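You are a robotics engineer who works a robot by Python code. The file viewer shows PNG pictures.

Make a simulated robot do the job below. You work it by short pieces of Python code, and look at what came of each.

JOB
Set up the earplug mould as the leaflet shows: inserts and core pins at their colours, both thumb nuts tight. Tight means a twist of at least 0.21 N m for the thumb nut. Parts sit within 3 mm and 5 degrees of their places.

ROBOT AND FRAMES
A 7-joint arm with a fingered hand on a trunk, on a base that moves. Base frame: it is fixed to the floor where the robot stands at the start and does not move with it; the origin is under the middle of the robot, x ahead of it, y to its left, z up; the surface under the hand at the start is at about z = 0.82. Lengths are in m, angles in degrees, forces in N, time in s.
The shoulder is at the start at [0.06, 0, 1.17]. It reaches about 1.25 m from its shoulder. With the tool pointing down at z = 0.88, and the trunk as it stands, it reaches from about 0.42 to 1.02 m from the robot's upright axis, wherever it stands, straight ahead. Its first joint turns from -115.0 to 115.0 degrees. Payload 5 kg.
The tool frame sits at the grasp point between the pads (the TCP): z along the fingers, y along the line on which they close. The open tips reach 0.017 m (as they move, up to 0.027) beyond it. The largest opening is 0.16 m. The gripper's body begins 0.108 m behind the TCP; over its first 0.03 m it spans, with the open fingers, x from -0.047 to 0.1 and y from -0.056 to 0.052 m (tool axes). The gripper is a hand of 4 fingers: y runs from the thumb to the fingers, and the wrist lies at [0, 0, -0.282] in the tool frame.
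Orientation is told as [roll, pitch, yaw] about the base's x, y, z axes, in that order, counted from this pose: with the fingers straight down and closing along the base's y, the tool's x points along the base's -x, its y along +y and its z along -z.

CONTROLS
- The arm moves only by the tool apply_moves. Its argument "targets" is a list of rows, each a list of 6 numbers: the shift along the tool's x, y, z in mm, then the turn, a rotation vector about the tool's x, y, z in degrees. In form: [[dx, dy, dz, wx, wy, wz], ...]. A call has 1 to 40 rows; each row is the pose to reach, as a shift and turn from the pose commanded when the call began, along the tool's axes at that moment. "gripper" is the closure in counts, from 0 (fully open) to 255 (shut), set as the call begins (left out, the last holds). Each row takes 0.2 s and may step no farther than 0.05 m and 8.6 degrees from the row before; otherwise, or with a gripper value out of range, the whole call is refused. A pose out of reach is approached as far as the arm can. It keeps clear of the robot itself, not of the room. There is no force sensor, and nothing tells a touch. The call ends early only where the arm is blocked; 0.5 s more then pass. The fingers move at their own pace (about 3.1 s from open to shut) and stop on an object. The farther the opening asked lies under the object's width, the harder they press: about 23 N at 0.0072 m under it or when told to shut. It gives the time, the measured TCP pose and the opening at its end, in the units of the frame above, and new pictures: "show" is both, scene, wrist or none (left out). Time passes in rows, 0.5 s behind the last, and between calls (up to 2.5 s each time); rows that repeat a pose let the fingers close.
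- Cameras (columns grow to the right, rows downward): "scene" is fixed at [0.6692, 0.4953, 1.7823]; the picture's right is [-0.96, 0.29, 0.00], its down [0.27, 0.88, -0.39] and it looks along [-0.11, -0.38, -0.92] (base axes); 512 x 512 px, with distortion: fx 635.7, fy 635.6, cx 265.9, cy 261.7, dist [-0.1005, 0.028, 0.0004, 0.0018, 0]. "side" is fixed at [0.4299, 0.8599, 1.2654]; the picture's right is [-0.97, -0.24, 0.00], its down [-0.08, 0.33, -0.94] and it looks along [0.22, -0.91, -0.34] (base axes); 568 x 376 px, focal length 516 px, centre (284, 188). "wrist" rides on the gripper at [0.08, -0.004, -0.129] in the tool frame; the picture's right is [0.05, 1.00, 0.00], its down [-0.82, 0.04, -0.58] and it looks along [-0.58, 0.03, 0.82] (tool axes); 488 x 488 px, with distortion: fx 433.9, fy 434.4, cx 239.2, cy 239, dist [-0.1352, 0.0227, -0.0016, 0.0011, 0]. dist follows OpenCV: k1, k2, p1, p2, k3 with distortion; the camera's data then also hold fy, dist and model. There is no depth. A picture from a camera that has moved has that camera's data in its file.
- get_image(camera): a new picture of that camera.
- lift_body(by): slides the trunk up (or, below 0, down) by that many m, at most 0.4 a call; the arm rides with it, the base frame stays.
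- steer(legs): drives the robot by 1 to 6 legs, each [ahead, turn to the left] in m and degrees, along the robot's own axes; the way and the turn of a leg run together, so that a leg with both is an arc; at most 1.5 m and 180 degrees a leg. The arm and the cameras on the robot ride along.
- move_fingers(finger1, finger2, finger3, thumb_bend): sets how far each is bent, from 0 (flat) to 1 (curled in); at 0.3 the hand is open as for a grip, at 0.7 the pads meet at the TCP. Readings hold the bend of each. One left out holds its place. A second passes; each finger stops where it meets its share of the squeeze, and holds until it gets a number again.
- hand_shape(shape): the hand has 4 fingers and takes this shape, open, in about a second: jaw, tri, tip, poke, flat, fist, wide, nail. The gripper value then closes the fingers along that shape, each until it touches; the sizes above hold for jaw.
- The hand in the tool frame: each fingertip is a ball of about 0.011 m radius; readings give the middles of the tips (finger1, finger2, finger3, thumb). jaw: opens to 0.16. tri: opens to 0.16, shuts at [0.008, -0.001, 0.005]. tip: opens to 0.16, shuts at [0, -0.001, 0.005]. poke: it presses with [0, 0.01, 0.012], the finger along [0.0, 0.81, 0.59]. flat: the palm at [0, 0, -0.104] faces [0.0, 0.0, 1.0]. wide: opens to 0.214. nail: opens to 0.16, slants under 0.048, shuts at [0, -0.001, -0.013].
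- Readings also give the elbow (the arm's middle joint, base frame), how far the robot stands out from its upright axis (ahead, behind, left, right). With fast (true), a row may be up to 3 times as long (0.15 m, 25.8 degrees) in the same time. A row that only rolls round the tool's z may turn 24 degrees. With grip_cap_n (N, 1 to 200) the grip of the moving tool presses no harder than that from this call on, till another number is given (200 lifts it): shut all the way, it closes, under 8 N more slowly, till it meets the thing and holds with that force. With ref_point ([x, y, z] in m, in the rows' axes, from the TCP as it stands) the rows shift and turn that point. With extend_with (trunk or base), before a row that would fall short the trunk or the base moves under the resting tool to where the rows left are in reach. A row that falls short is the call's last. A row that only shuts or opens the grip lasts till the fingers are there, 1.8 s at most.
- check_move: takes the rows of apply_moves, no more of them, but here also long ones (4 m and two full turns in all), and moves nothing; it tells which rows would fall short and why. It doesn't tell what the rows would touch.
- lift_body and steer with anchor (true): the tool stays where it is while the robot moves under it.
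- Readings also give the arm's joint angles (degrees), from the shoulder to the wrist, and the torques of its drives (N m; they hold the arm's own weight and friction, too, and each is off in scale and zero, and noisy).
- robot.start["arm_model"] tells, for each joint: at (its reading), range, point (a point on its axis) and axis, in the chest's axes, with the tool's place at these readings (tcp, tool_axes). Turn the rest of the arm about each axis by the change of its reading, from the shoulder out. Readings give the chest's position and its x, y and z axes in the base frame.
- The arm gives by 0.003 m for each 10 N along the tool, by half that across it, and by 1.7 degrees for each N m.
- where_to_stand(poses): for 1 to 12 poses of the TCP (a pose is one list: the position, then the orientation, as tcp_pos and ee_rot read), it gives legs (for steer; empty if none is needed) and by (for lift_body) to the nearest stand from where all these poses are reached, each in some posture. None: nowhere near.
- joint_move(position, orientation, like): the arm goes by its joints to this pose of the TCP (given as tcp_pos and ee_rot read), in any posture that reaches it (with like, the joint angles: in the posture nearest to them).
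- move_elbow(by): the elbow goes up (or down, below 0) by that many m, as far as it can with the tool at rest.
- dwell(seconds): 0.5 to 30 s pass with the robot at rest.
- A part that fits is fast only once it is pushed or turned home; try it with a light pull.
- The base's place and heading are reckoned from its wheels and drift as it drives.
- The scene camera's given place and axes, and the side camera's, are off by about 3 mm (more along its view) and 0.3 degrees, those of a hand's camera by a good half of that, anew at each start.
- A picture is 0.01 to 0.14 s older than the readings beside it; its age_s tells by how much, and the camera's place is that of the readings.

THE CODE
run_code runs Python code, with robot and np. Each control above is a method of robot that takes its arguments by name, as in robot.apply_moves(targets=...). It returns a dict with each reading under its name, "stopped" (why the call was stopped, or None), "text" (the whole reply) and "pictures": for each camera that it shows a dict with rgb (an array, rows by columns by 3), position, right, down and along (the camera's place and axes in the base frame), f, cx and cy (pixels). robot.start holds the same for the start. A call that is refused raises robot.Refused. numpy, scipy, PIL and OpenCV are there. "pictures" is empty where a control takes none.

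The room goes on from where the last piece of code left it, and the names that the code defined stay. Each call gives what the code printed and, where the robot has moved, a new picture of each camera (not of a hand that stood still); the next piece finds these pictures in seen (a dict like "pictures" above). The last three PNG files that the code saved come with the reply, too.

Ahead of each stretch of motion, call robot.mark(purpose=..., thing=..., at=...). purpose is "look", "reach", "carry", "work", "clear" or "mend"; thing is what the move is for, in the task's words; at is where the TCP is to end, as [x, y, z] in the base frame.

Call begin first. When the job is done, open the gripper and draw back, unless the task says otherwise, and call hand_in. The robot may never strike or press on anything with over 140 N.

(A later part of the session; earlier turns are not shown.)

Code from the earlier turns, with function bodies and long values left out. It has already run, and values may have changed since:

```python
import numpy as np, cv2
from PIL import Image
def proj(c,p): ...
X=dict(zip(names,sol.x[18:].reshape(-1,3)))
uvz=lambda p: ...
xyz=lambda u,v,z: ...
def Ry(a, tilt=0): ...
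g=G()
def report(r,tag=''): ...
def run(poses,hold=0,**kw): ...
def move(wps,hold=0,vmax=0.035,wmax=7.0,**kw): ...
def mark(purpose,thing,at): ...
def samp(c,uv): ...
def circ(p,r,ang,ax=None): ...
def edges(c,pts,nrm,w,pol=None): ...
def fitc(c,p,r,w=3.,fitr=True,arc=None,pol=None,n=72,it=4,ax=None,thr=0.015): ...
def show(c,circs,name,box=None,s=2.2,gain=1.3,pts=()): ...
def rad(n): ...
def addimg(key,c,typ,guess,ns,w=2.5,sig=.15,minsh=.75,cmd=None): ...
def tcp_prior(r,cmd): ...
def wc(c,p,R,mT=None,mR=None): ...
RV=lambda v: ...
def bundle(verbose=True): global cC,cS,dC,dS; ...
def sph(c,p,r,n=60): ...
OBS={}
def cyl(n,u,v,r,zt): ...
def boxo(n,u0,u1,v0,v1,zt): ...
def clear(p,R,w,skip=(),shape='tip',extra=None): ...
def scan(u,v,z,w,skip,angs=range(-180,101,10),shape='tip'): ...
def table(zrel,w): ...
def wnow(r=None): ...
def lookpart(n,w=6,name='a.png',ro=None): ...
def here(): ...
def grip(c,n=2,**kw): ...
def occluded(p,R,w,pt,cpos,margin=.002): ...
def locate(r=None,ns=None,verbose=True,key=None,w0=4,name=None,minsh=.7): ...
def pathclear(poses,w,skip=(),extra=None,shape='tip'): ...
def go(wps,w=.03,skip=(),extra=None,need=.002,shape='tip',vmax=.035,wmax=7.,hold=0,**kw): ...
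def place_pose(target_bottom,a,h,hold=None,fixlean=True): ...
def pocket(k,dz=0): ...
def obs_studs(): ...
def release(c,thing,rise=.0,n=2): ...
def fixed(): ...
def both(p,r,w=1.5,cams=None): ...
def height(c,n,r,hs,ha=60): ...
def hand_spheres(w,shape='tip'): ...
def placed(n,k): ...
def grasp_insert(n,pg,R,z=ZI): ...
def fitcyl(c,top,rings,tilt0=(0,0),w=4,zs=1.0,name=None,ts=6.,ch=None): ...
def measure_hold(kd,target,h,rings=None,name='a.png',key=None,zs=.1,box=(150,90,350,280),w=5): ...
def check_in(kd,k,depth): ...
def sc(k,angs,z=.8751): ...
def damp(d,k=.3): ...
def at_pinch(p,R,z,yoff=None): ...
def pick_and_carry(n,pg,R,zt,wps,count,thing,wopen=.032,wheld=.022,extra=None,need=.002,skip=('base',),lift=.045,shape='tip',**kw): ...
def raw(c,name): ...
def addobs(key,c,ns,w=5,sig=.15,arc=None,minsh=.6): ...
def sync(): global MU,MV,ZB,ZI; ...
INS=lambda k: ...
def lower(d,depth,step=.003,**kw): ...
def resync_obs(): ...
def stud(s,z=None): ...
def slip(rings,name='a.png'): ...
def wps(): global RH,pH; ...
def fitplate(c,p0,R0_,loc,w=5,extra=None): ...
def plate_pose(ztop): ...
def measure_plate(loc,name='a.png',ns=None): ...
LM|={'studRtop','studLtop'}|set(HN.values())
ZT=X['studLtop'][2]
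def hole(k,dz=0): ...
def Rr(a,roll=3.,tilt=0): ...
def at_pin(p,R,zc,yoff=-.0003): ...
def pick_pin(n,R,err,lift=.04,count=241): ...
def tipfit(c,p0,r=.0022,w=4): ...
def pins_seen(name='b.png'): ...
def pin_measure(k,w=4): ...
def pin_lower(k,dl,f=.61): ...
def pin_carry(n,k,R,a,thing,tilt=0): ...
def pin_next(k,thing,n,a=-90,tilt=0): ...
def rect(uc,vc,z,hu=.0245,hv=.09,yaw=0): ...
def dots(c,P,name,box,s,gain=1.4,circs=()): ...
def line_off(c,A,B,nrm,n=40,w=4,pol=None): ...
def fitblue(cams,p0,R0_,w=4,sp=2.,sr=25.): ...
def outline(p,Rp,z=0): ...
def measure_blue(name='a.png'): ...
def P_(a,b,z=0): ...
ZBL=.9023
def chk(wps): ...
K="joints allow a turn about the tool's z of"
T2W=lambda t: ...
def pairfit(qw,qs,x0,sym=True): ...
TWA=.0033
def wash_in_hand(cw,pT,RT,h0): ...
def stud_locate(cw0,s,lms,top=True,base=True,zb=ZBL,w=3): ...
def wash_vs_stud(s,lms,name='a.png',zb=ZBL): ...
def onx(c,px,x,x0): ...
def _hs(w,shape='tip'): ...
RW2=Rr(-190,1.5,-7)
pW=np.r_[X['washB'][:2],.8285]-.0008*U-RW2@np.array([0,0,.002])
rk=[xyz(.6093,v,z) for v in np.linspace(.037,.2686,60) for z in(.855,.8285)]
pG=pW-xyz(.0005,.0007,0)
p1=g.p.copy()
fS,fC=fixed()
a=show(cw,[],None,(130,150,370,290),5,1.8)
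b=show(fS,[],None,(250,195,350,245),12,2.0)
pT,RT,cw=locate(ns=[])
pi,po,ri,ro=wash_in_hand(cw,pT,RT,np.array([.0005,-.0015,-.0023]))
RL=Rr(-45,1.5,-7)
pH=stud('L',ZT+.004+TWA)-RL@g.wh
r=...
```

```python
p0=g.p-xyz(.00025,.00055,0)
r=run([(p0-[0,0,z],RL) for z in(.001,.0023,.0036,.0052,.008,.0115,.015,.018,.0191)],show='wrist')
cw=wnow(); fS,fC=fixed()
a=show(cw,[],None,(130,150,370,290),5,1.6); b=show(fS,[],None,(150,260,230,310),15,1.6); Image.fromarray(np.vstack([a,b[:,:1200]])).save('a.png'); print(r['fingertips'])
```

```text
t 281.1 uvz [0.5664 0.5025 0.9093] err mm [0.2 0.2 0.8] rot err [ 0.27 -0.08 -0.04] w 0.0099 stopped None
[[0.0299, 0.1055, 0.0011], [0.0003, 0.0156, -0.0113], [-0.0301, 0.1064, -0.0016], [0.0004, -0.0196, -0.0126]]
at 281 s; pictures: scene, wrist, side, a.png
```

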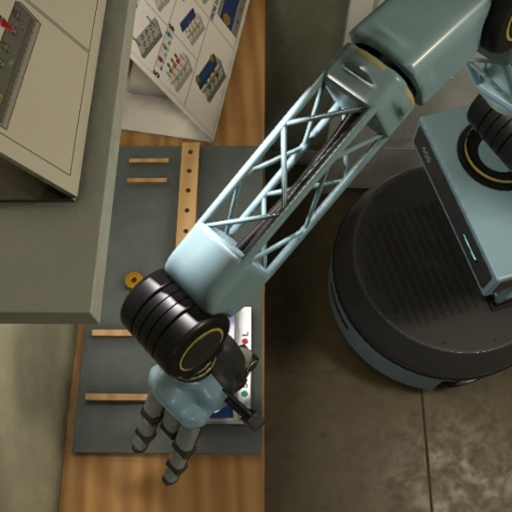

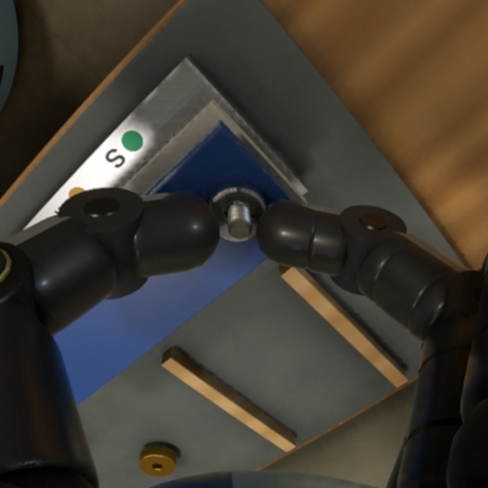

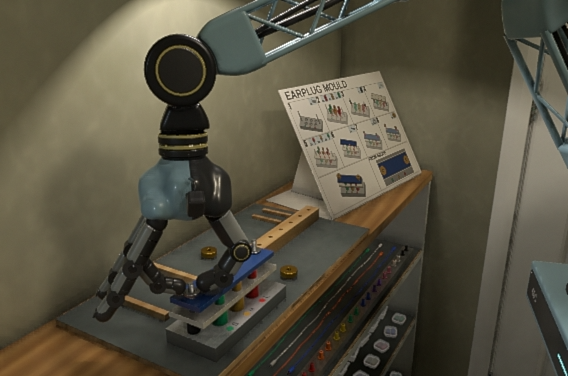

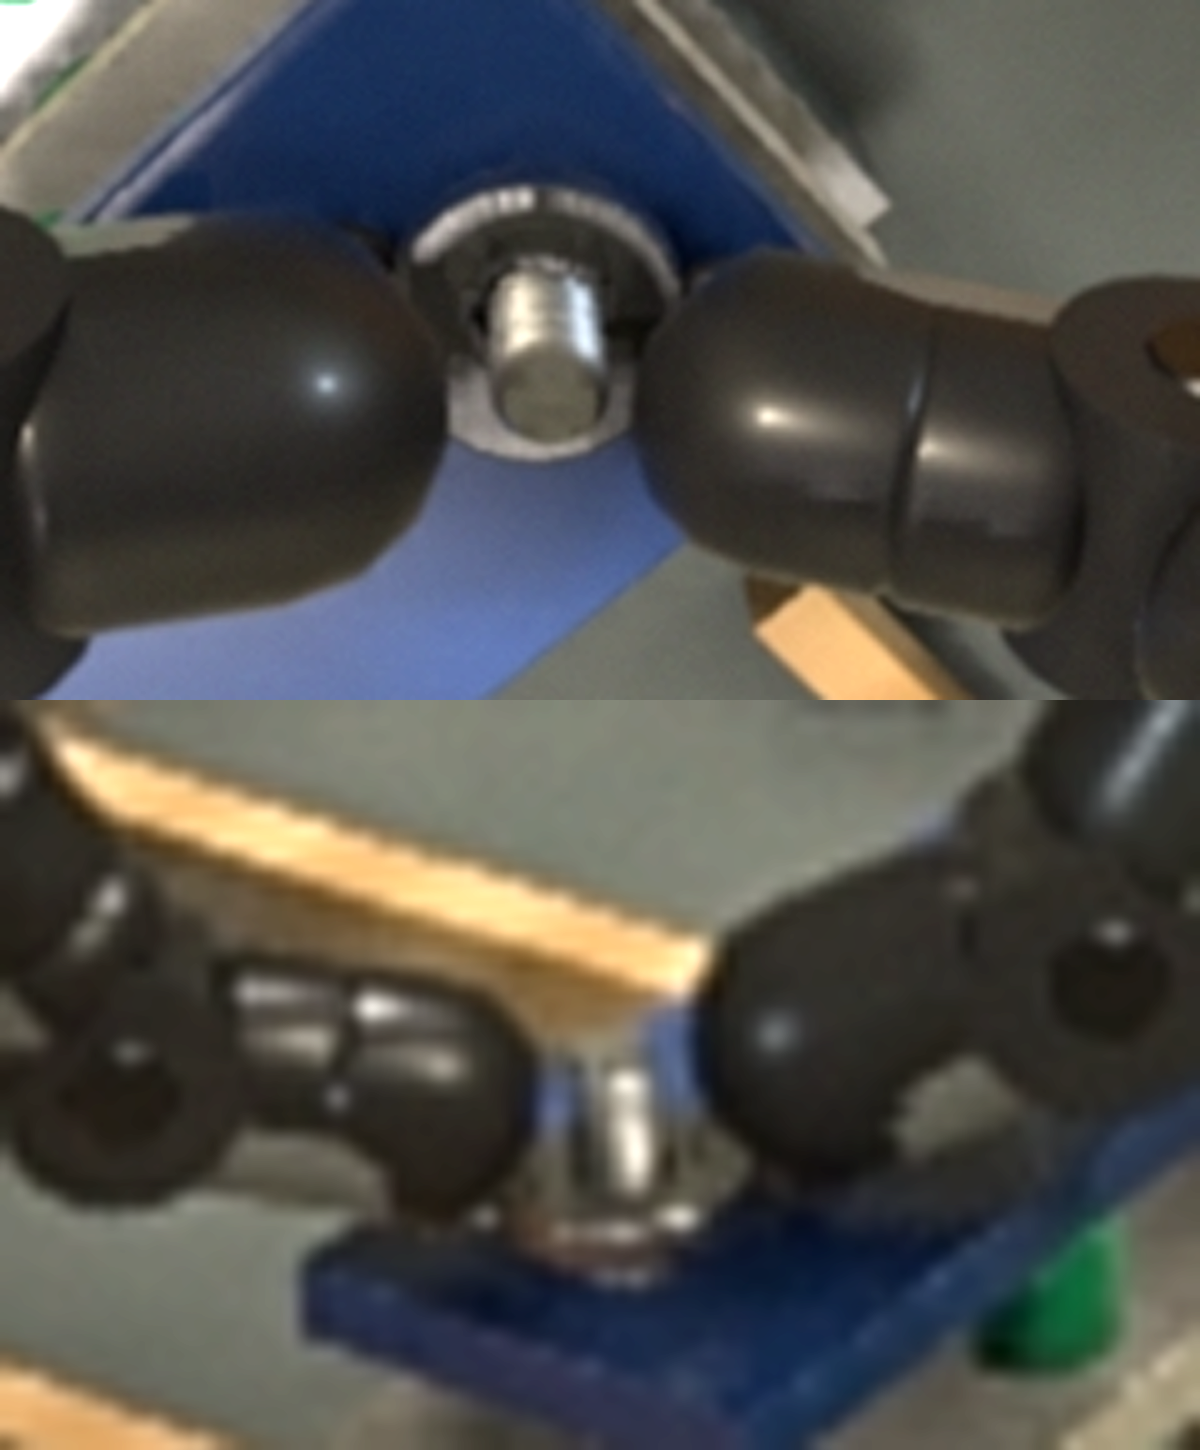

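```python
mark('clear','washer',g.p+[0,0,.045])
run([here()]*2,gripper=217)
r=move([(g.p+[0,0,.025],RL,.016),(xyz(.565,.495,.957),Ry(-35))])
r=robot.hand_shape(shape='tip'); report(r); g.droop=False
RN=Ry(90); pN=np.r_[X['nutF'][:2],.8478]
mark('reach','thumb nut',pN)
print(clear(pN,RN,.044,('nutF',)))
r=go([(xyz(.56,.42,.957),Ry(10)),(xyz(.548,.31,.95),Ry(70)),(xyz(.545,.283,.915),RN),(pN+[0,0,.028],RN,.016)],w=.044,skip=('nutF',),gripper=185,grip_cap_n=200,wmax=8.2,hold=1,show='wrist')
print(r['fingertips'],r.get(K))
fS,fC=fixed()
show(fS,[(stud(s,ZBL+TWA),.0103) for s in'LR'],'b.png',(160,225,310,345),8,1.5);
```

```text
t 282.7 uvz [0.5665 0.5027 0.9096] err mm [0.3 0.3 1.1] rot err [ 0.27 -0.08 -0.04] w 0.024 stopped None
 t 284.2 uvz [0.5659 0.4951 0.9571] err mm [0.9 0.1 0.1] rot err [ 0.06 -0.08 -0.12] w 0.0241 stopped None
 t 285.1 uvz [0.5659 0.4952 0.9569] err mm [ 0.9  0.2 -0.1] rot err [-0.   -0.   -0.12] w 0.158 stopped None
(np.float64(0.012838145837758764), 'rack')
clearance 14.0 mm to studR at row 8 of 19
 t 289.3 uvz [0.5452 0.2821 0.8746] err mm [ 0.2  1.1 -1.2] rot err [-0.11  0.34 -0.12] w 0.045 stopped None
[[0.03, 0.1246, -0.0144], [0.0002, 0.0317, 0.0062], [-0.03, 0.1212, -0.0133], [-0.0001, -0.0355, 0.0038]] [320.0, -30.0]
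at 289 s; pictures: scene, wrist, side, b.png
```

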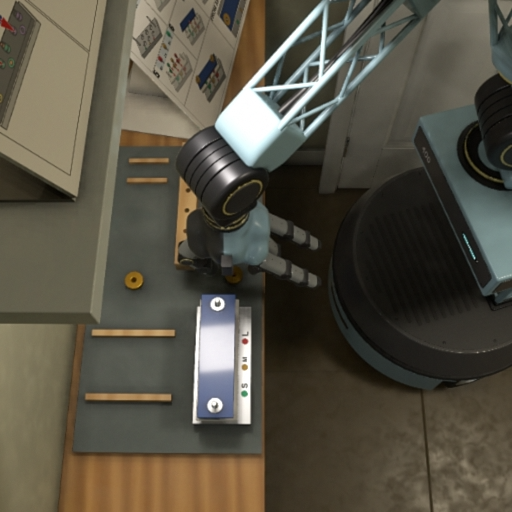

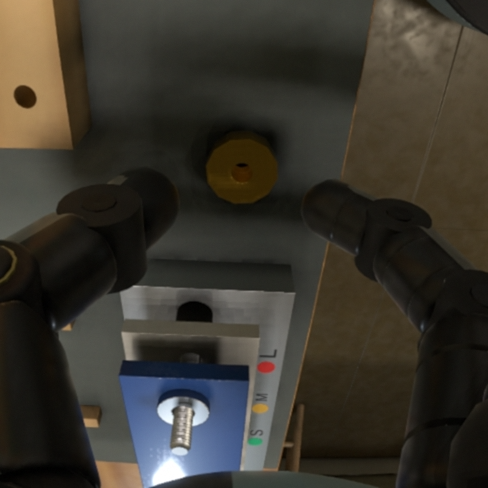

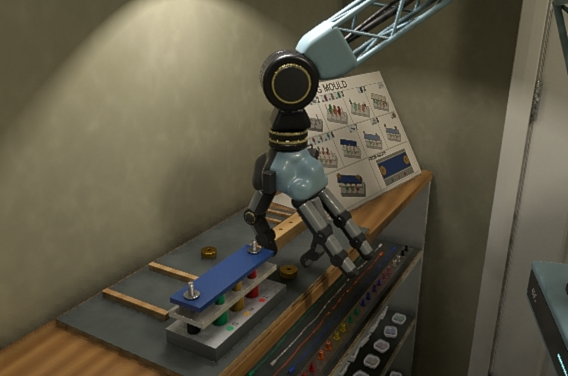

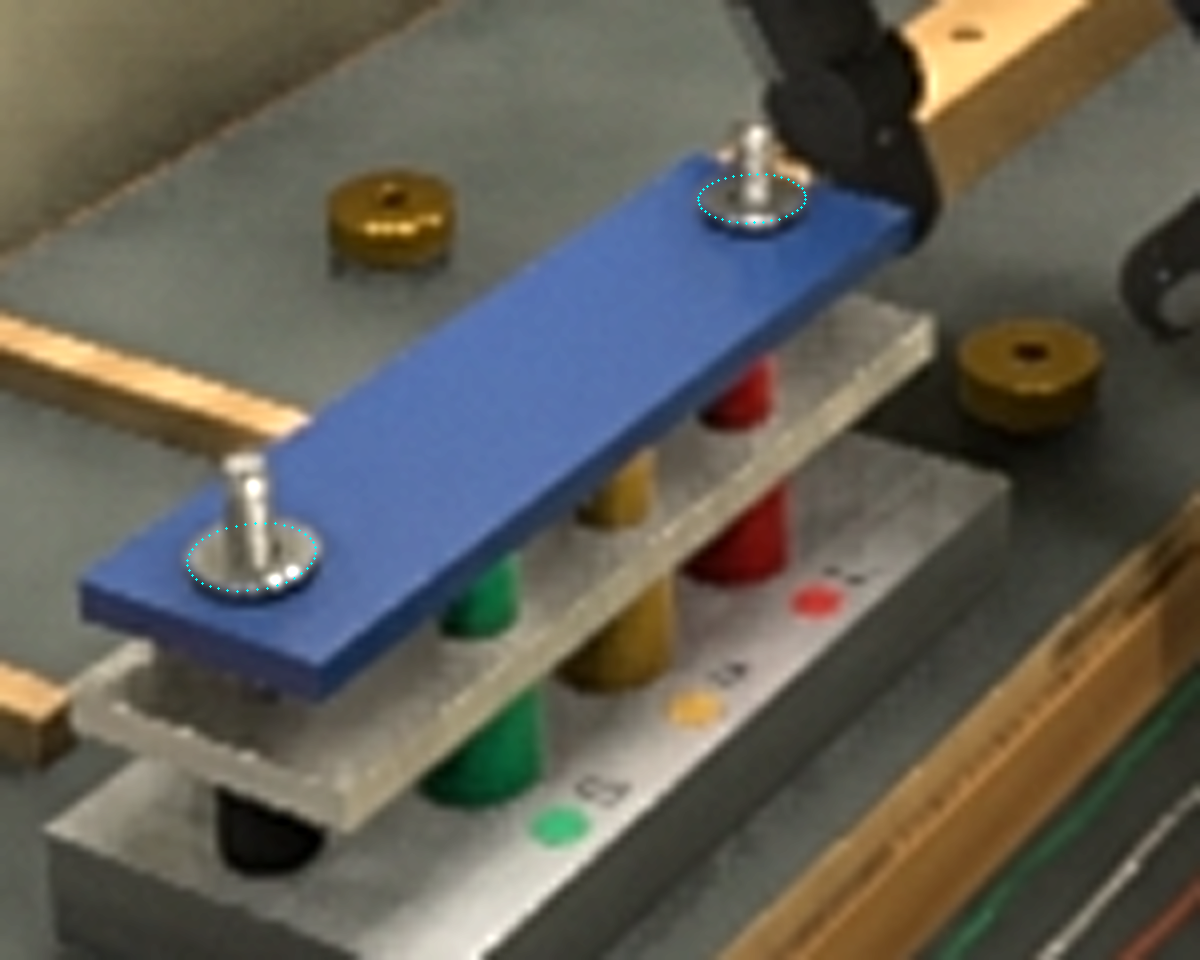

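```python
pT,RT,cw=locate(); g.true=(pT,RT)
print(uvz(X['nutF']))
pp,rr,e,sh=fitc(cw,X['nutF'],.0165,w=3); print('rim',uvz(pp),rr,e,sh)
pp,rr,e,sh=fitc(cw,X['nutF'],.0042,w=2); print('hole',uvz(pp),rr,e,sh)
n0=X['nutF']
a=show(cw,[(n0,.0165),(n0-[0,0,.0135],.0165,(255,0,255)),(n0,.0042)],None,(195,115,290,215),9,3.)
b=show(cw,[(stud('R',z),.004) for z in(ZT,ZBL+TWA)],None,(145,375,225,465),10,1.3)
Image.fromarray(np.hstack([a[:900],b[:900]])).save('a.png')
T2W=lambda t:pT+RT@np.array(t)
tp=g.last['fingertips']
show(fS,[(T2W(tp[1]),.011,(255,255,0),fS['along']),(n0,.0165),(n0-[0,0,.0135],.0165,(255,0,255))],'b.png',(270,230,340,290),18,2.2,pts=[T2W(np.array(tp[1])+[0,0,z]) for z in(.011,.014)]);
zs=np.linspace(ZBL+.005,ZT-.001,160); dn=cw['position']-stud('R'); dn[2]=0; dn/=np.linalg.norm(dn)
prof=samp(cw,proj(cw,np.array([stud('R',z)+dn*.004 for z in zs]))).mean(1); prof-=np.polyval(np.polyfit(zs,prof,3),zs)
ps=np.arange(.0009,.005,.00005); A=[abs((prof*np.exp(2j*np.pi*zs/p)).sum()) for p in ps]; print('thread lines every',ps[np.argsort(A)[::-1][:4]])
```

```text
located by 5 ['dotG', 'dotR', 'dotY', 'nutF', 'studRtop'] rms px 0.09 true-cmd mm [ 0.37  0.18 -0.65] rot [-0.17  0.25  0.01]
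[0.545 0.281 0.842]
rim [0.5451 0.2808 0.842 ] 0.014711309051096265 0.2433274644387624 0.8611111111111112
hole [0.5451 0.2809 0.842 ] 0.004368257647933875 0.08202546487668928 0.6944444444444444
thread lines every [0.0028 0.0028 0.0027 0.0029]
at 289 s; pictures: a.png, b.png
```

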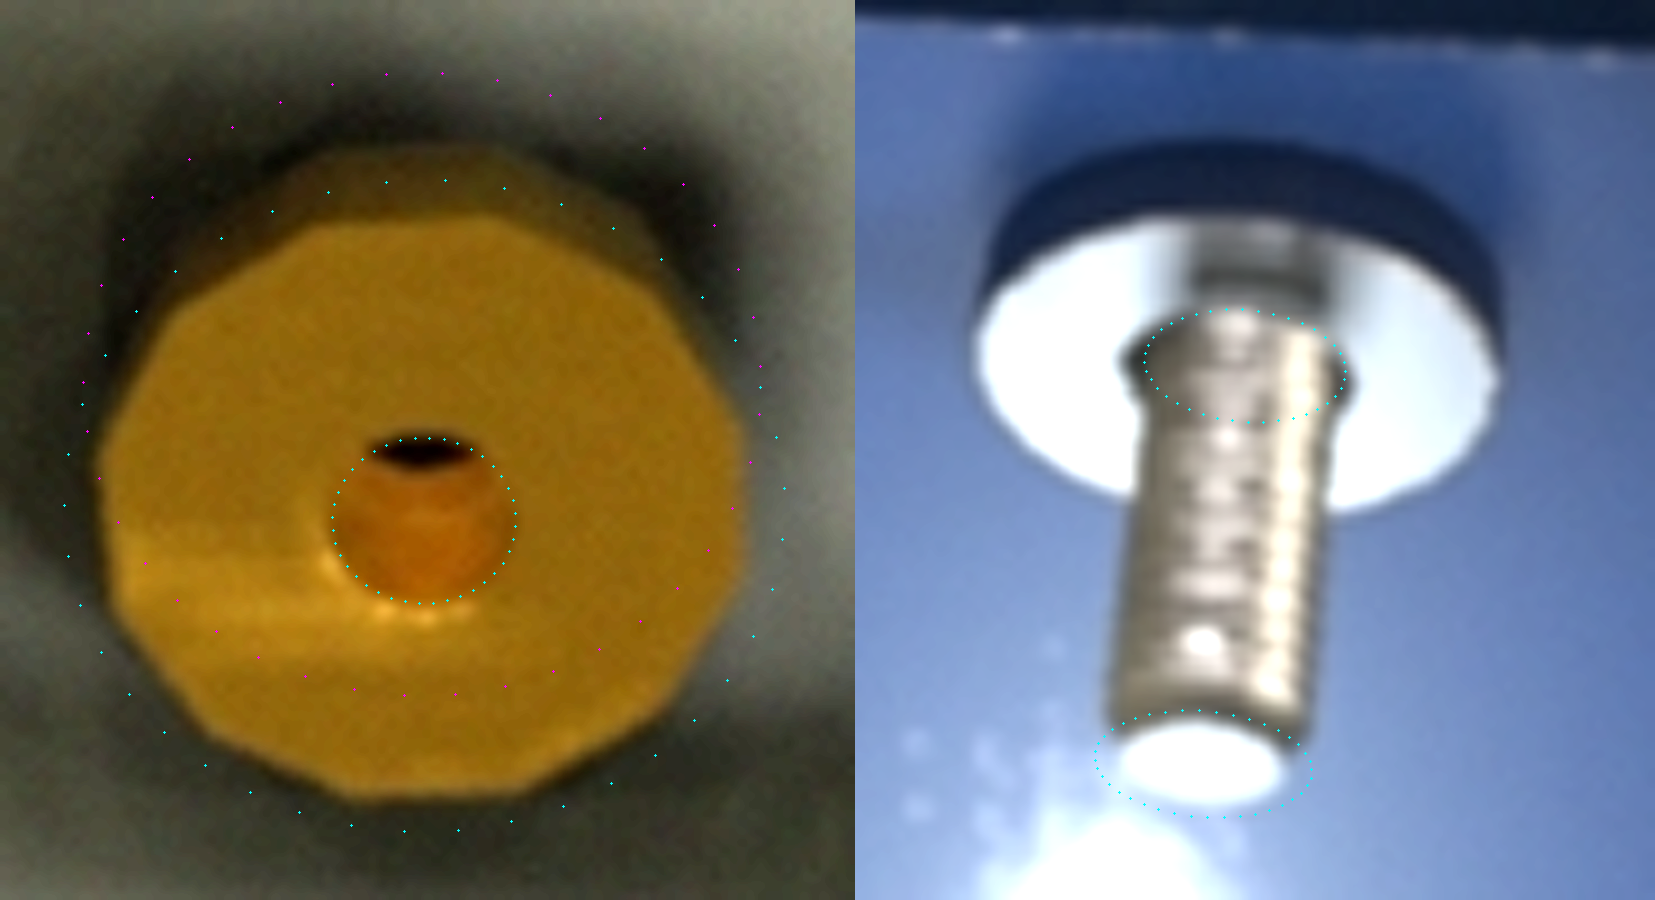

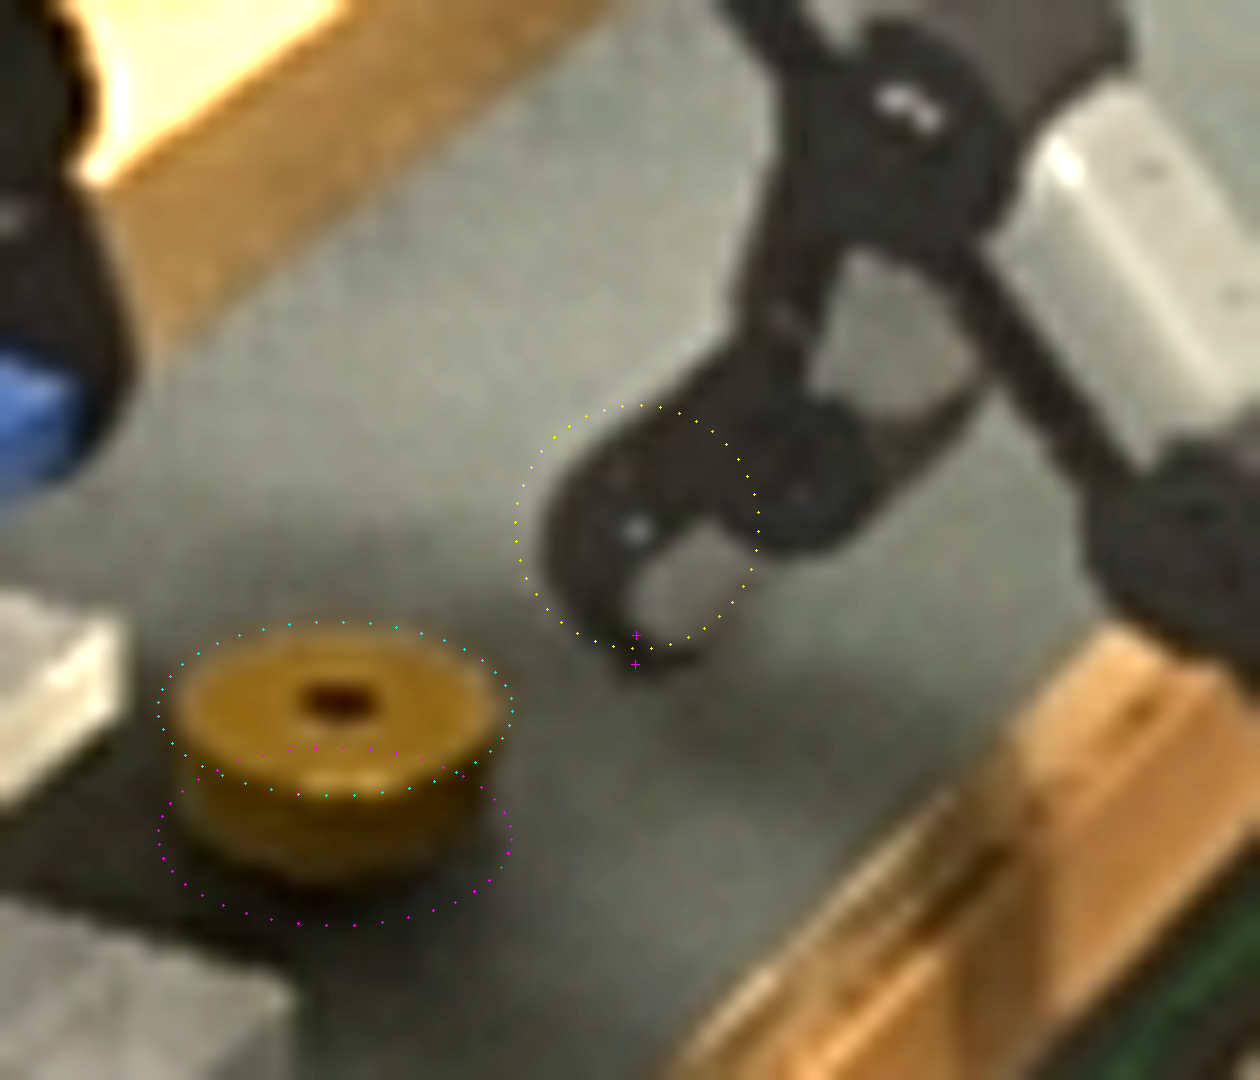

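```python
pG=np.r_[X['nutF'][:2],.8478]-xyz(.0003,.0002,0)
r=move([(pG+[0,0,.005],RN,.009),(pG,RN,.003)],show='wrist')
pT,RT,cw=locate(); g.true=(pT,RT); print(r['fingertips'],'nut in tool',np.round(RT.T@(X['nutF']-pT)*1e3,1),[q['joint torques'] for _,_,q in g.log[-2:]])
fS,fC=fixed()
a=show(cw,g.out,None,(130,140,370,280),5,2.6); b=show(fS,[],None,(255,245,335,295),15,2.2); Image.fromarray(np.vstack([a,b[:,:1200]])).save('a.png')
```

```text
t 291.0 uvz [0.5446 0.2805 0.8488] err mm [-0.1 -0.2  1. ] rot err [-0.16  0.15  0.08] w 0.045 stopped None
located by 3 ['dotR', 'dotY', 'nutF'] rms px 0.09 true-cmd mm [0.18 0.2  0.2 ] rot [-0.13  0.09 -0.03]
[[0.03, 0.1246, -0.0144], [0.0002, 0.0317, 0.0062], [-0.03, 0.1212, -0.0133], [-0.0001, -0.0355, 0.0038]] nut in tool [-0.  -0.1  6. ] [[-0.33, -25.76, 0.59, -13.6, -0.19, -0.35, -0.03], [-0.25, -24.62, -1.09, -13.23, -0.21, -0.44, -0.08]]
at 291 s; pictures: scene, wrist, side, a.png
```

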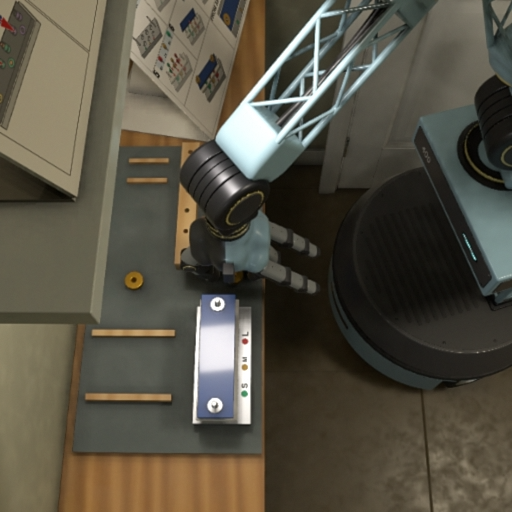

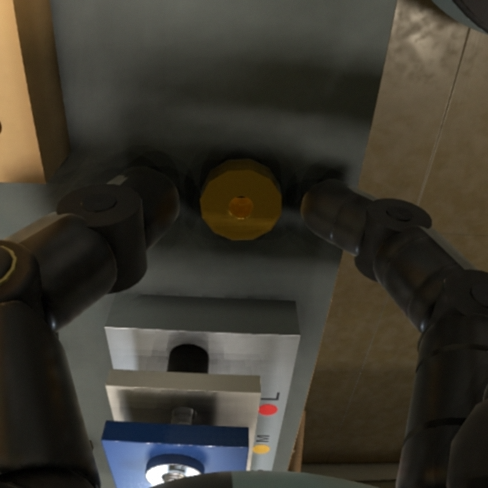

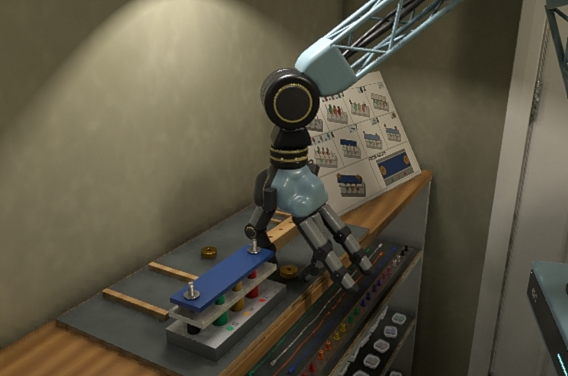

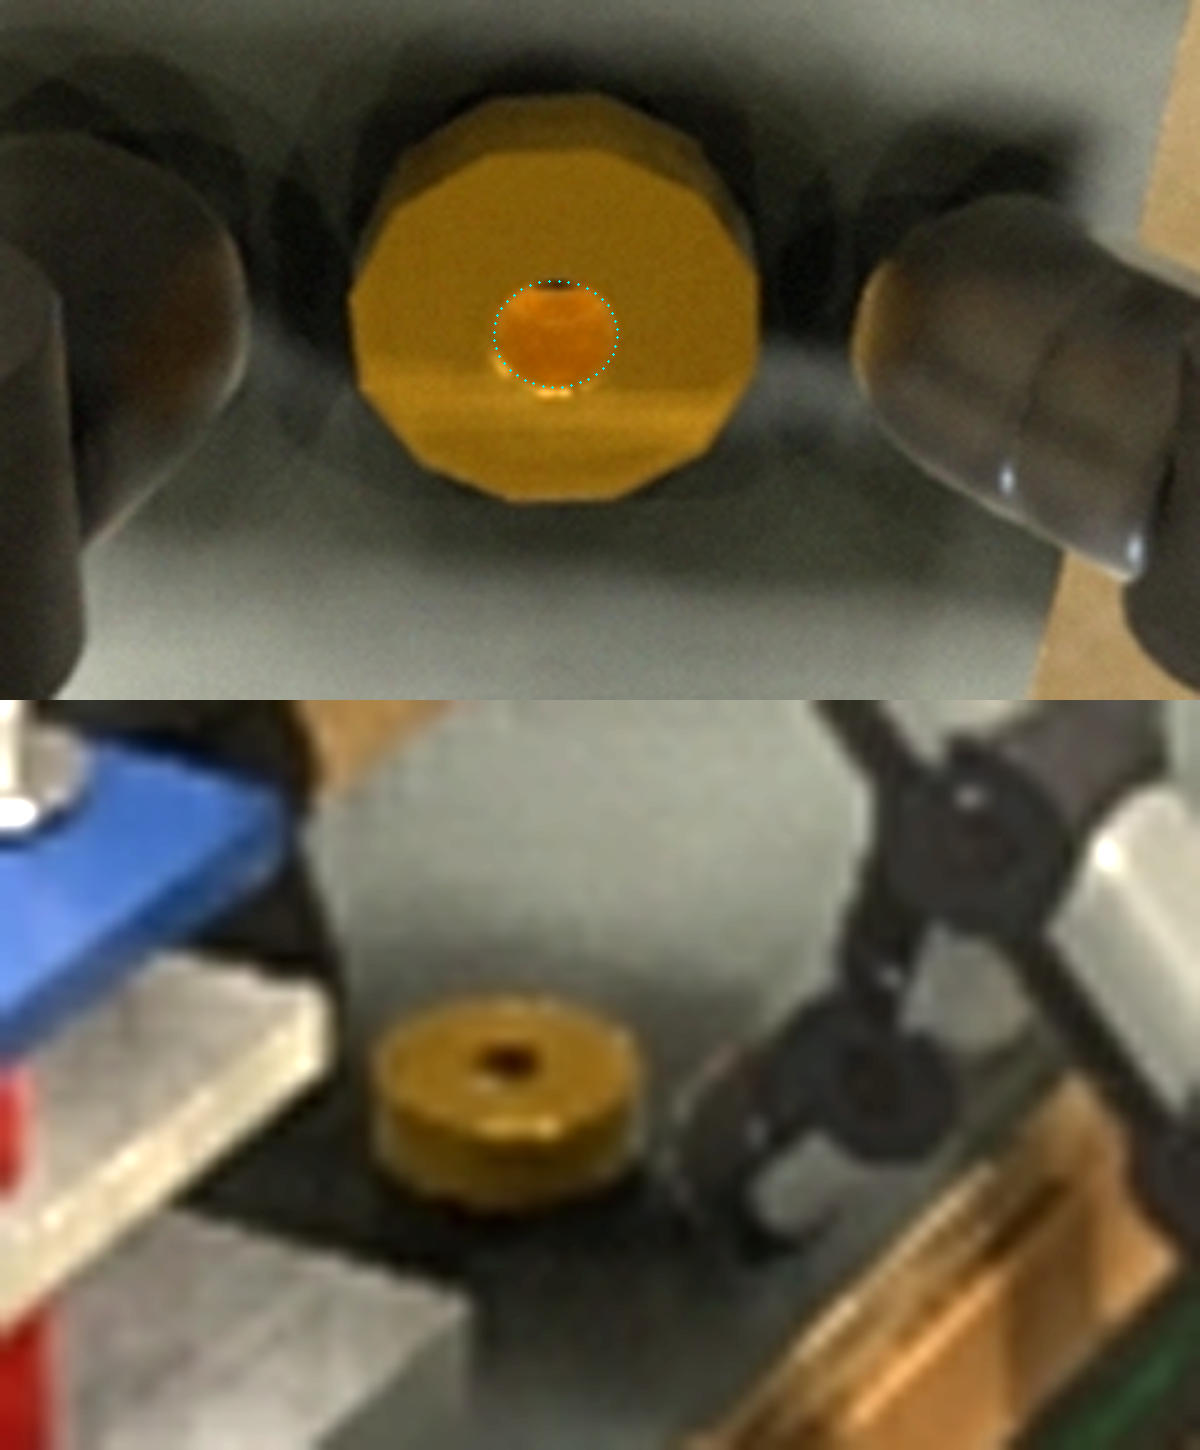

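```python
h0=RT.T@(X['nutF']-pT)
mark('carry','thumb nut',stud('R',.94))
r=run([here()]*2+[(g.p+[0,0,z],RN) for z in(.004,.011,.019,.025)],gripper=221,show='wrist')
LM.discard('nutF'); OBS.pop('nutF',None)
print(r['fingertips'])
cw=wnow(); fS,fC=fixed()
a=show(cw,[],None,(130,140,370,280),5,2.6); b=show(fS,[],None,(255,225,335,275),15,2.2); Image.fromarray(np.vstack([a,b[:,:1200]])).save('a.png')
```

```text
t 292.7 uvz [0.5451 0.282  0.8725] err mm [ 0.4  1.3 -0.3] rot err [-0.13  0.25 -0.02] w 0.0268 stopped None
[[0.0299, 0.099, 0.0022], [0.0003, 0.0207, 0.0058], [-0.0301, 0.1071, -0.0014], [0.0005, -0.0239, 0.0032]]
at 293 s; pictures: scene, wrist, side, a.png
```

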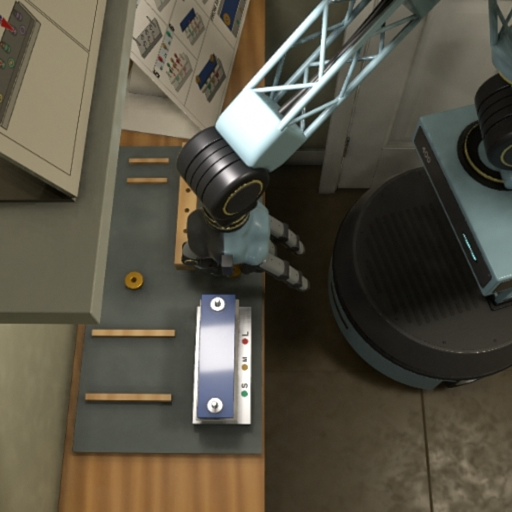

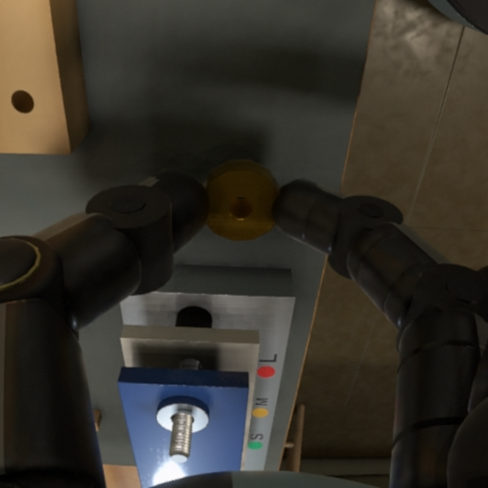

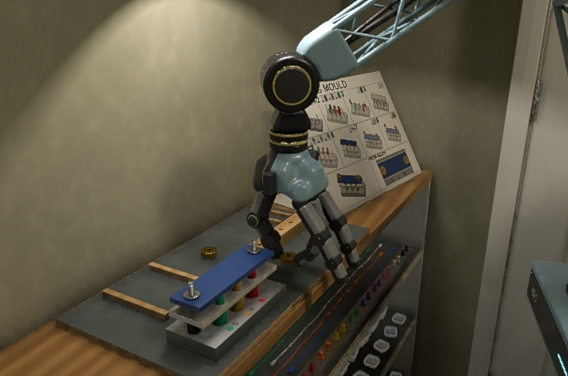

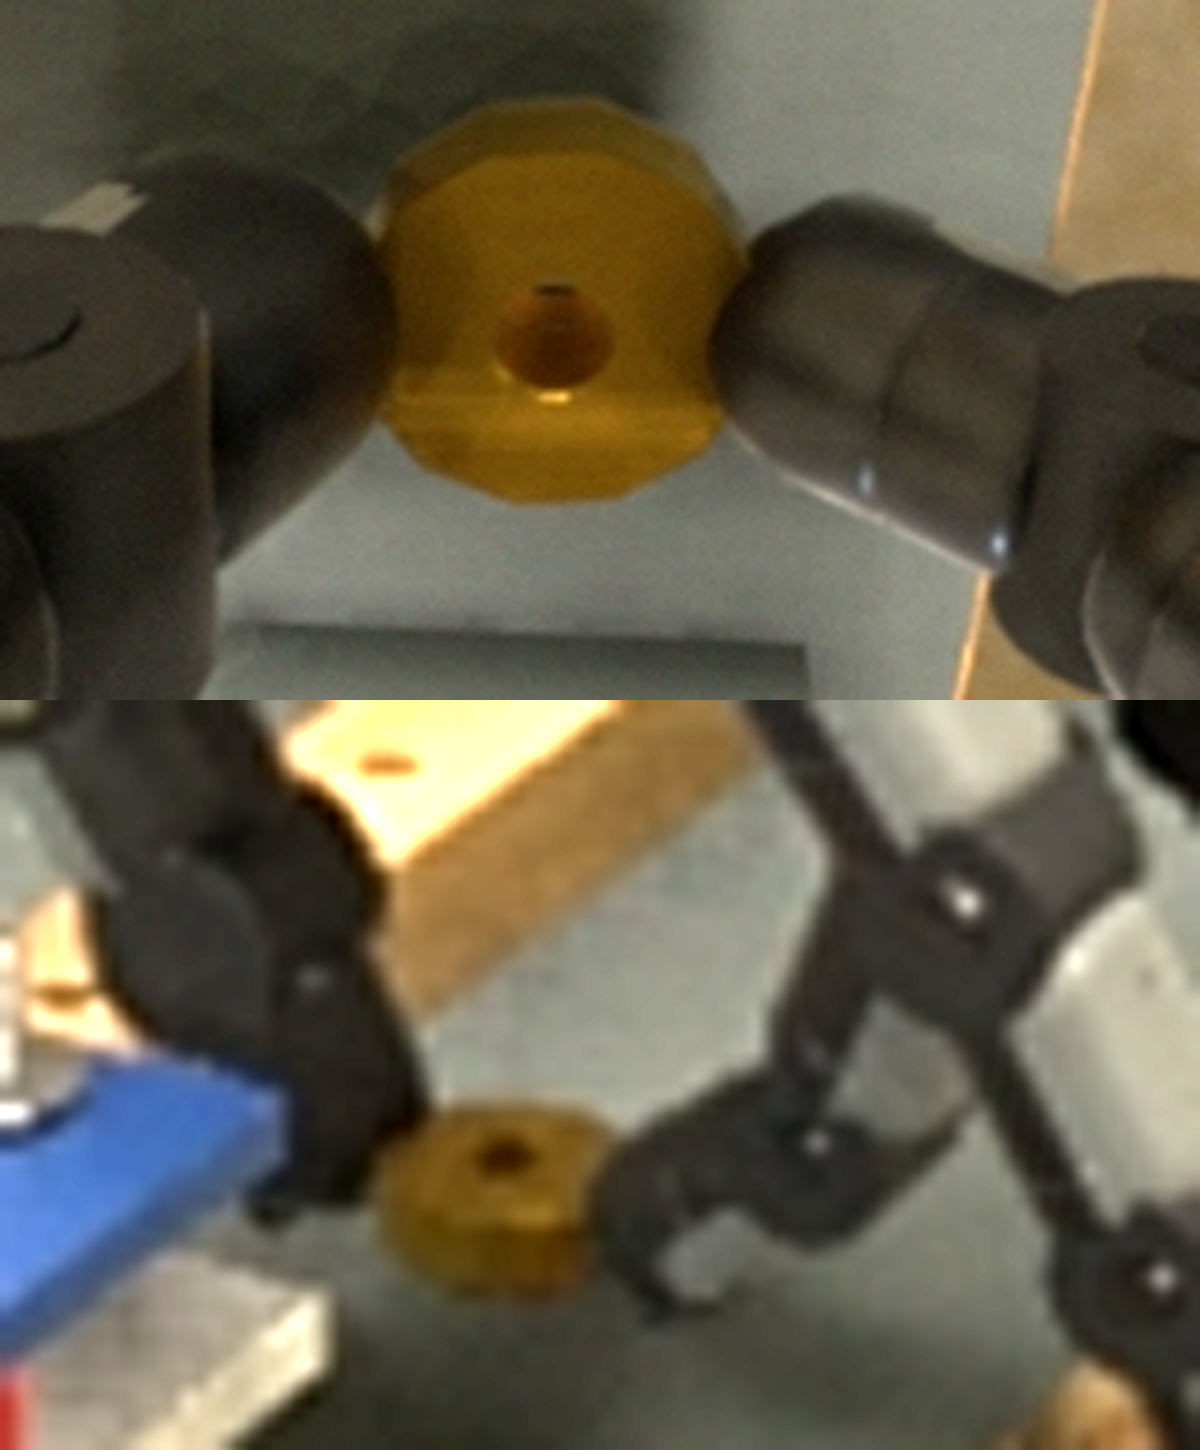

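```python
HN_=.0137; RNUT=.0147
def nut_in_hand(cw,pT,RT,h0,w=3):
    p=pT+RT@h0; dn=uvz(cw['position']-p); an=np.degrees(np.arctan2(dn[1],dn[0]))
    pi,ri,e1,s1=fitc(cw,p,.0043,w=w)
    po,ro,e2,s2=fitc(cw,p,RNUT,w=w,arc=[(an-45,an+45),(an+180-45,an+180+45)])
    print('nut hole',np.round(RT.T@(pi-pT)*1e3,2),round(ri*1e3,2),round(s1,2),'rim',np.round(RT.T@(po-pT)*1e3,2),round(ro*1e3,2),round(s2,2))
    return pi,po,ri,ro
pT,RT,cw=locate(); pi,po,ri,ro=nut_in_hand(cw,pT,RT,h0)
g.nh=RT.T@(pi-pT)
A0=120; RS=Ry(A0); pH=stud('R',ZT+.004+HN_)-RS@g.nh; print(uvz(pH))
mark('carry','thumb nut',pH-[0,0,.006]); g.droop=True
EXN=np.array([[0,0,.0105,.0155]])
r=go([(xyz(.547,.287,.925),Ry(100),.025),(xyz(.555,.315,.956),Ry(113)),(pH+xyz(0,-.004,.009),RS),(pH,RS,.007)],w=.027,extra=EXN,hold=1,show='wrist',need=-.003)
print(r['fingertips'],r.get(K),r['joint angles'])
def nut_vs_stud(s,name='a.png',lms=None):
    pT,RT,cw=locate(ns=lms); g.true=(pT,RT); o=list(g.out)
    pi,po,ri,ro=nut_in_hand(cw,pT,RT,g.nh); pn=pi
    print('nut bottom - stud top',np.round(uvz(pn-[0,0,HN_]-stud(s))*1e3,2))
    fS,fC=fixed(); q=proj(fS,pn)
    cs=[(pn,RNUT,(255,0,255)),(pn,.0043,(255,255,0)),(pn-[0,0,.0095],RNUT,(255,0,255)),(stud(s,ZT-.001),.004),(stud(s,ZBL+TWA),.004),(stud(s,ZBL+TWA),.0103)]
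    b=show(fS,cs,None,(q[0]-22,q[1]-14,q[0]+22,q[1]+40),18,1.8)
    q=proj(cw,pn); a=show(cw,cs,None,(q[0]-60,q[1]-88,q[0]+60,q[1]+50),7,1.9)
    h=min(len(a),len(b)); Image.fromarray(np.hstack([a[:h],b[:h]])).save(name); return pn
pn=nut_vs_stud('R')
```

```text
located by 4 ['dotG', 'dotR', 'dotY', 'studRtop'] rms px 0.08 true-cmd mm [ 0.65 -0.41 -0.24] rot [-0.15  0.17  0.03]
nut hole [-0.25 -0.26  6.  ] 4.38 0.65 rim [-0.19 -0.19  6.  ] 14.68 0.76
[0.5643 0.354  0.9464]
clearance -3.6 mm to studR at row 7 of 8
Traceback (most recent call last):
  File "code123", line 13, in <module>
    r=go([(xyz(.547,.287,.925),Ry(100),.025),(xyz(.555,.315,.956),Ry(113)),(pH+xyz(0,-.004,.009),RS),(pH,RS,.007)],w=.027,extra=EXN,hold=1,show='wrist',need=-.003)
  File "code19", line 13, in go
    if d[0]<need: raise RuntimeError('path too close')
                  ^^^^^^^^^^^^^^^^^^^^^^^^^^^^^^^^^^^^
RuntimeError: path too close
at 293 s; pictures: none, as the robot has not moved
```

```python
EXN=np.array([[.0105*np.cos(t),.0105*np.sin(t),.011,.005] for t in np.linspace(0,2*np.pi,12,endpoint=False)]+[[.005*np.cos(t),.005*np.sin(t),.0157,.004] for t in np.linspace(0,2*np.pi,8,endpoint=False)])
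r=go([(xyz(.547,.287,.925),Ry(100),.025),(xyz(.555,.315,.956),Ry(113)),(pH+xyz(0,-.004,.009),RS),(pH,RS,.007)],w=.027,extra=EXN,hold=1,show='wrist')
print(r['fingertips'],r.get(K),r['joint angles'])
def nut_vs_stud(s,name='a.png',lms=None):
    pT,RT,cw=locate(ns=lms); g.true=(pT,RT); o=list(g.out)
    pi,po,ri,ro=nut_in_hand(cw,pT,RT,g.nh); pn=pi
    print('nut bottom - stud top',np.round(uvz(pn-[0,0,HN_]-stud(s))*1e3,2))
    fS,fC=fixed(); q=proj(fS,pn)
    cs=[(pn,RNUT,(255,0,255)),(pn,.0043,(255,255,0)),(pn-[0,0,.0095],RNUT,(255,0,255)),(stud(s,ZT-.001),.004),(stud(s,ZBL+TWA),.004),(stud(s,ZBL+TWA),.0103)]
    b=show(fS,cs,None,(q[0]-22,q[1]-14,q[0]+22,q[1]+40),18,1.8)
    q=proj(cw,pn); a=show(cw,cs,None,(q[0]-60,q[1]-88,q[0]+60,q[1]+50),7,1.9)
    h=min(len(a),len(b)); Image.fromarray(np.hstack([a[:h],b[:h]])).save(name); return pn
pn=nut_vs_stud('R')
```

```text
clearance 2.7 mm to studR at row 7 of 8
 t 294.6 uvz [0.5645 0.3544 0.9465] err mm [0.2 0.4 0.1] rot err [-0.02  0.1  -0.02] w 0.0264 stopped None
[[0.0303, 0.0942, 0.0042], [0.0003, 0.0207, 0.0058], [-0.0297, 0.0949, 0.005], [0.0005, -0.0239, 0.0032]] [330.0, -10.0] [12.2, 17.4, 36.0, 98.7, -11.0, 67.5, -166.6]
no landmarks
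nut hole [-0.01 -0.39  6.  ] 4.39 1.0 rim [ 0.17 -0.62  6.  ] 14.71 0.72
nut bottom - stud top [0.35 0.04 4.07]
at 295 s; pictures: scene, wrist, side, a.png
```

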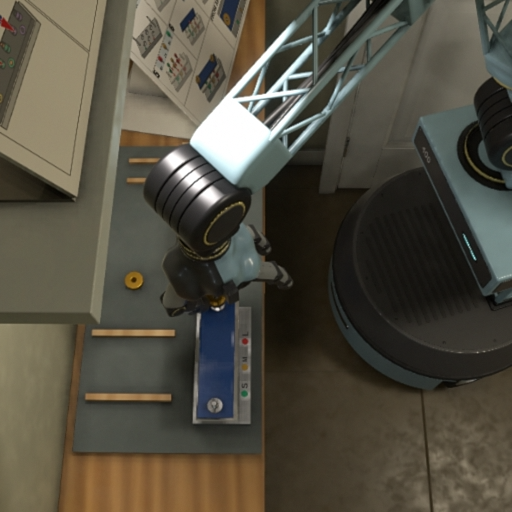

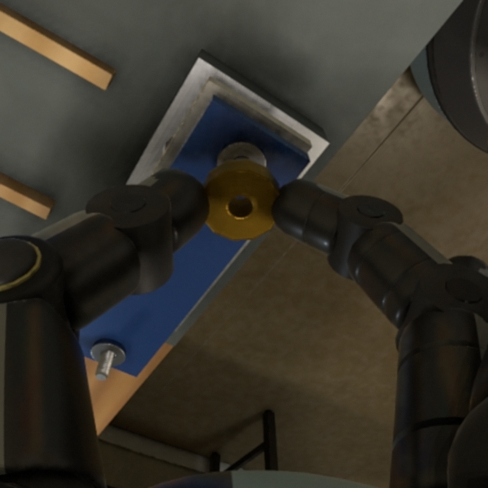

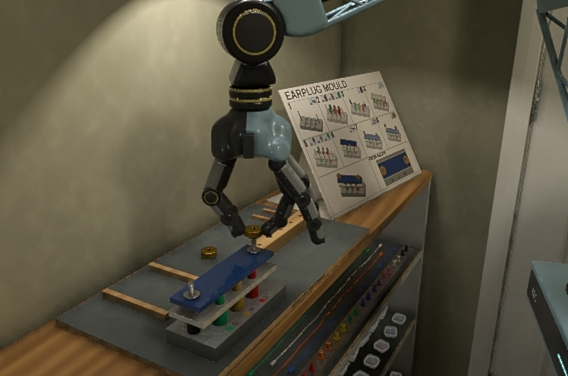

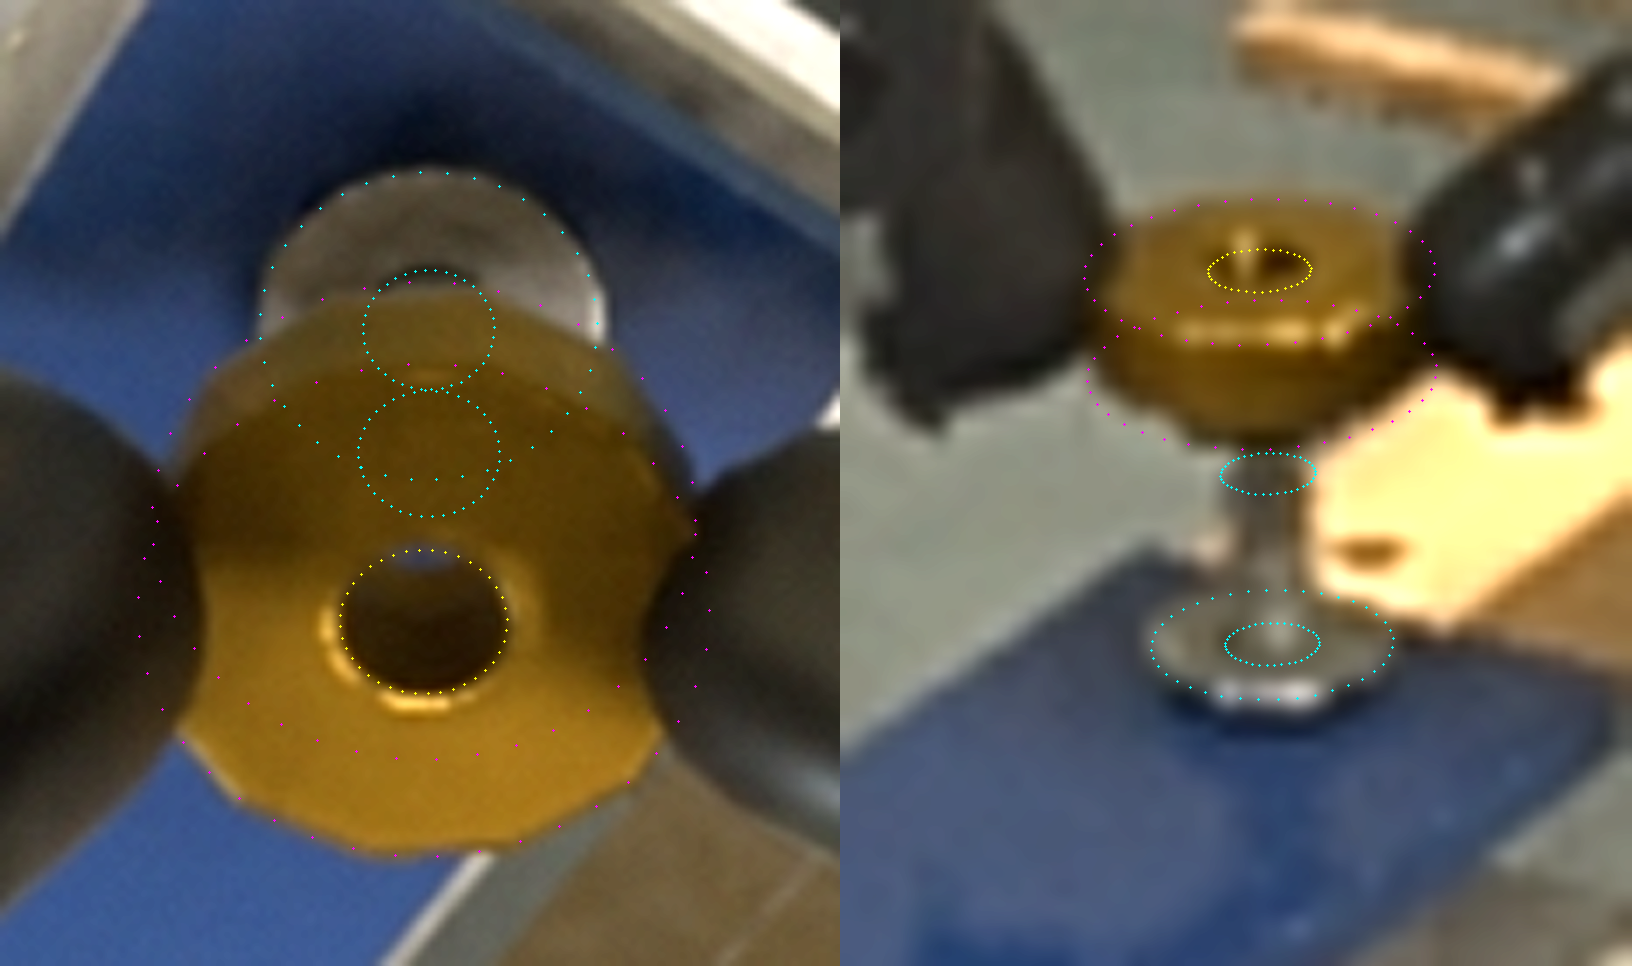

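```python
p0=g.p-xyz(.0002,0,0)
r=run([(p0-[0,0,z],RS) for z in(.0015,.003,.0043,.0056,.007)],show='wrist')
def nut_state(s,z0,name='a.png',a=None):
    """height of the nut's top from the side camera, and its place in the hand"""
    fS,fC=fixed(); cw=wnow(); pT,RT=tcp_prior(g.last,(g.p,g.R)); cw=wc(cw,pT,RT); z=z0
    ang=np.radians(np.r_[np.arange(-38,39,4.)]); dn=uvz(fS['position']-stud(s)); an=np.arctan2(dn[1],dn[0]); out=[]
    for dep,aa,sg in((0,ang+an+np.pi,1),(.0095,ang+an,-1)):
        zz=z0
        for w in(3,1.5):
            P=circ(stud(s,zz-dep),RNUT,aa); q=proj(fS,P); up=proj(fS,P+[0,0,.001])-q; k=np.linalg.norm(up,axis=1); o,st_=edges(fS,q,sg*up/k[:,None],w,pol=[-.5,-.2,.8]); zz+=sg*np.median(o/k)*1e-3
        out.append(zz)
    pi,ri,e1,s1=fitc(cw,stud(s,np.mean(out)),.0043,w=4)
    print('nut top z (far rim, near foot)',np.round(out,4),'| hole in hand',np.round(RT.T@(pi-pT)*1e3,1),round(s1,2),'| TCP z cmd',round(g.p[2],4),'read',g.last['tcp_pos'][2],'| torques',g.last['joint torques'])
    pn=stud(s,np.mean(out)); cs=[(pn,RNUT,(255,0,255)),(pn,.0043,(255,255,0)),(pn-[0,0,.0095],RNUT,(255,0,255)),(stud(s,ZBL+TWA),.0103)]
    q=proj(fS,pn); b=show(fS,cs,None,(q[0]-26,q[1]-18,q[0]+26,q[1]+32),16,1.8)
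    q=proj(cw,pn); a=show(cw,cs,None,(q[0]-66,q[1]-80,q[0]+66,q[1]+54),6,1.9)
    h=min(len(a),len(b)); Image.fromarray(np.hstack([a[:h],b[:h]])).save(name); return out
print(r['fingertips']); nut_state('R',.934)
```

```text
t 296.0 uvz [0.5655 0.3542 0.9384] err mm [ 1.4  0.2 -1. ] rot err [-0.12  0.07 -0.02] w 0.0264 stopped None
[[0.0303, 0.0942, 0.0042], [0.0003, 0.0207, 0.0058], [-0.0297, 0.0949, 0.005], [0.0005, -0.0239, 0.0032]]
nut top z (far rim, near foot) [0.9322 0.9338] | hole in hand [-0.  -0.4  5.9] 1.0 | TCP z cmd 0.9394 read 0.9384 | torques [-0.09, -27.95, 0.78, -14.49, -0.22, -0.29, -0.2]
at 296 s; pictures: scene, wrist, side, a.png
```

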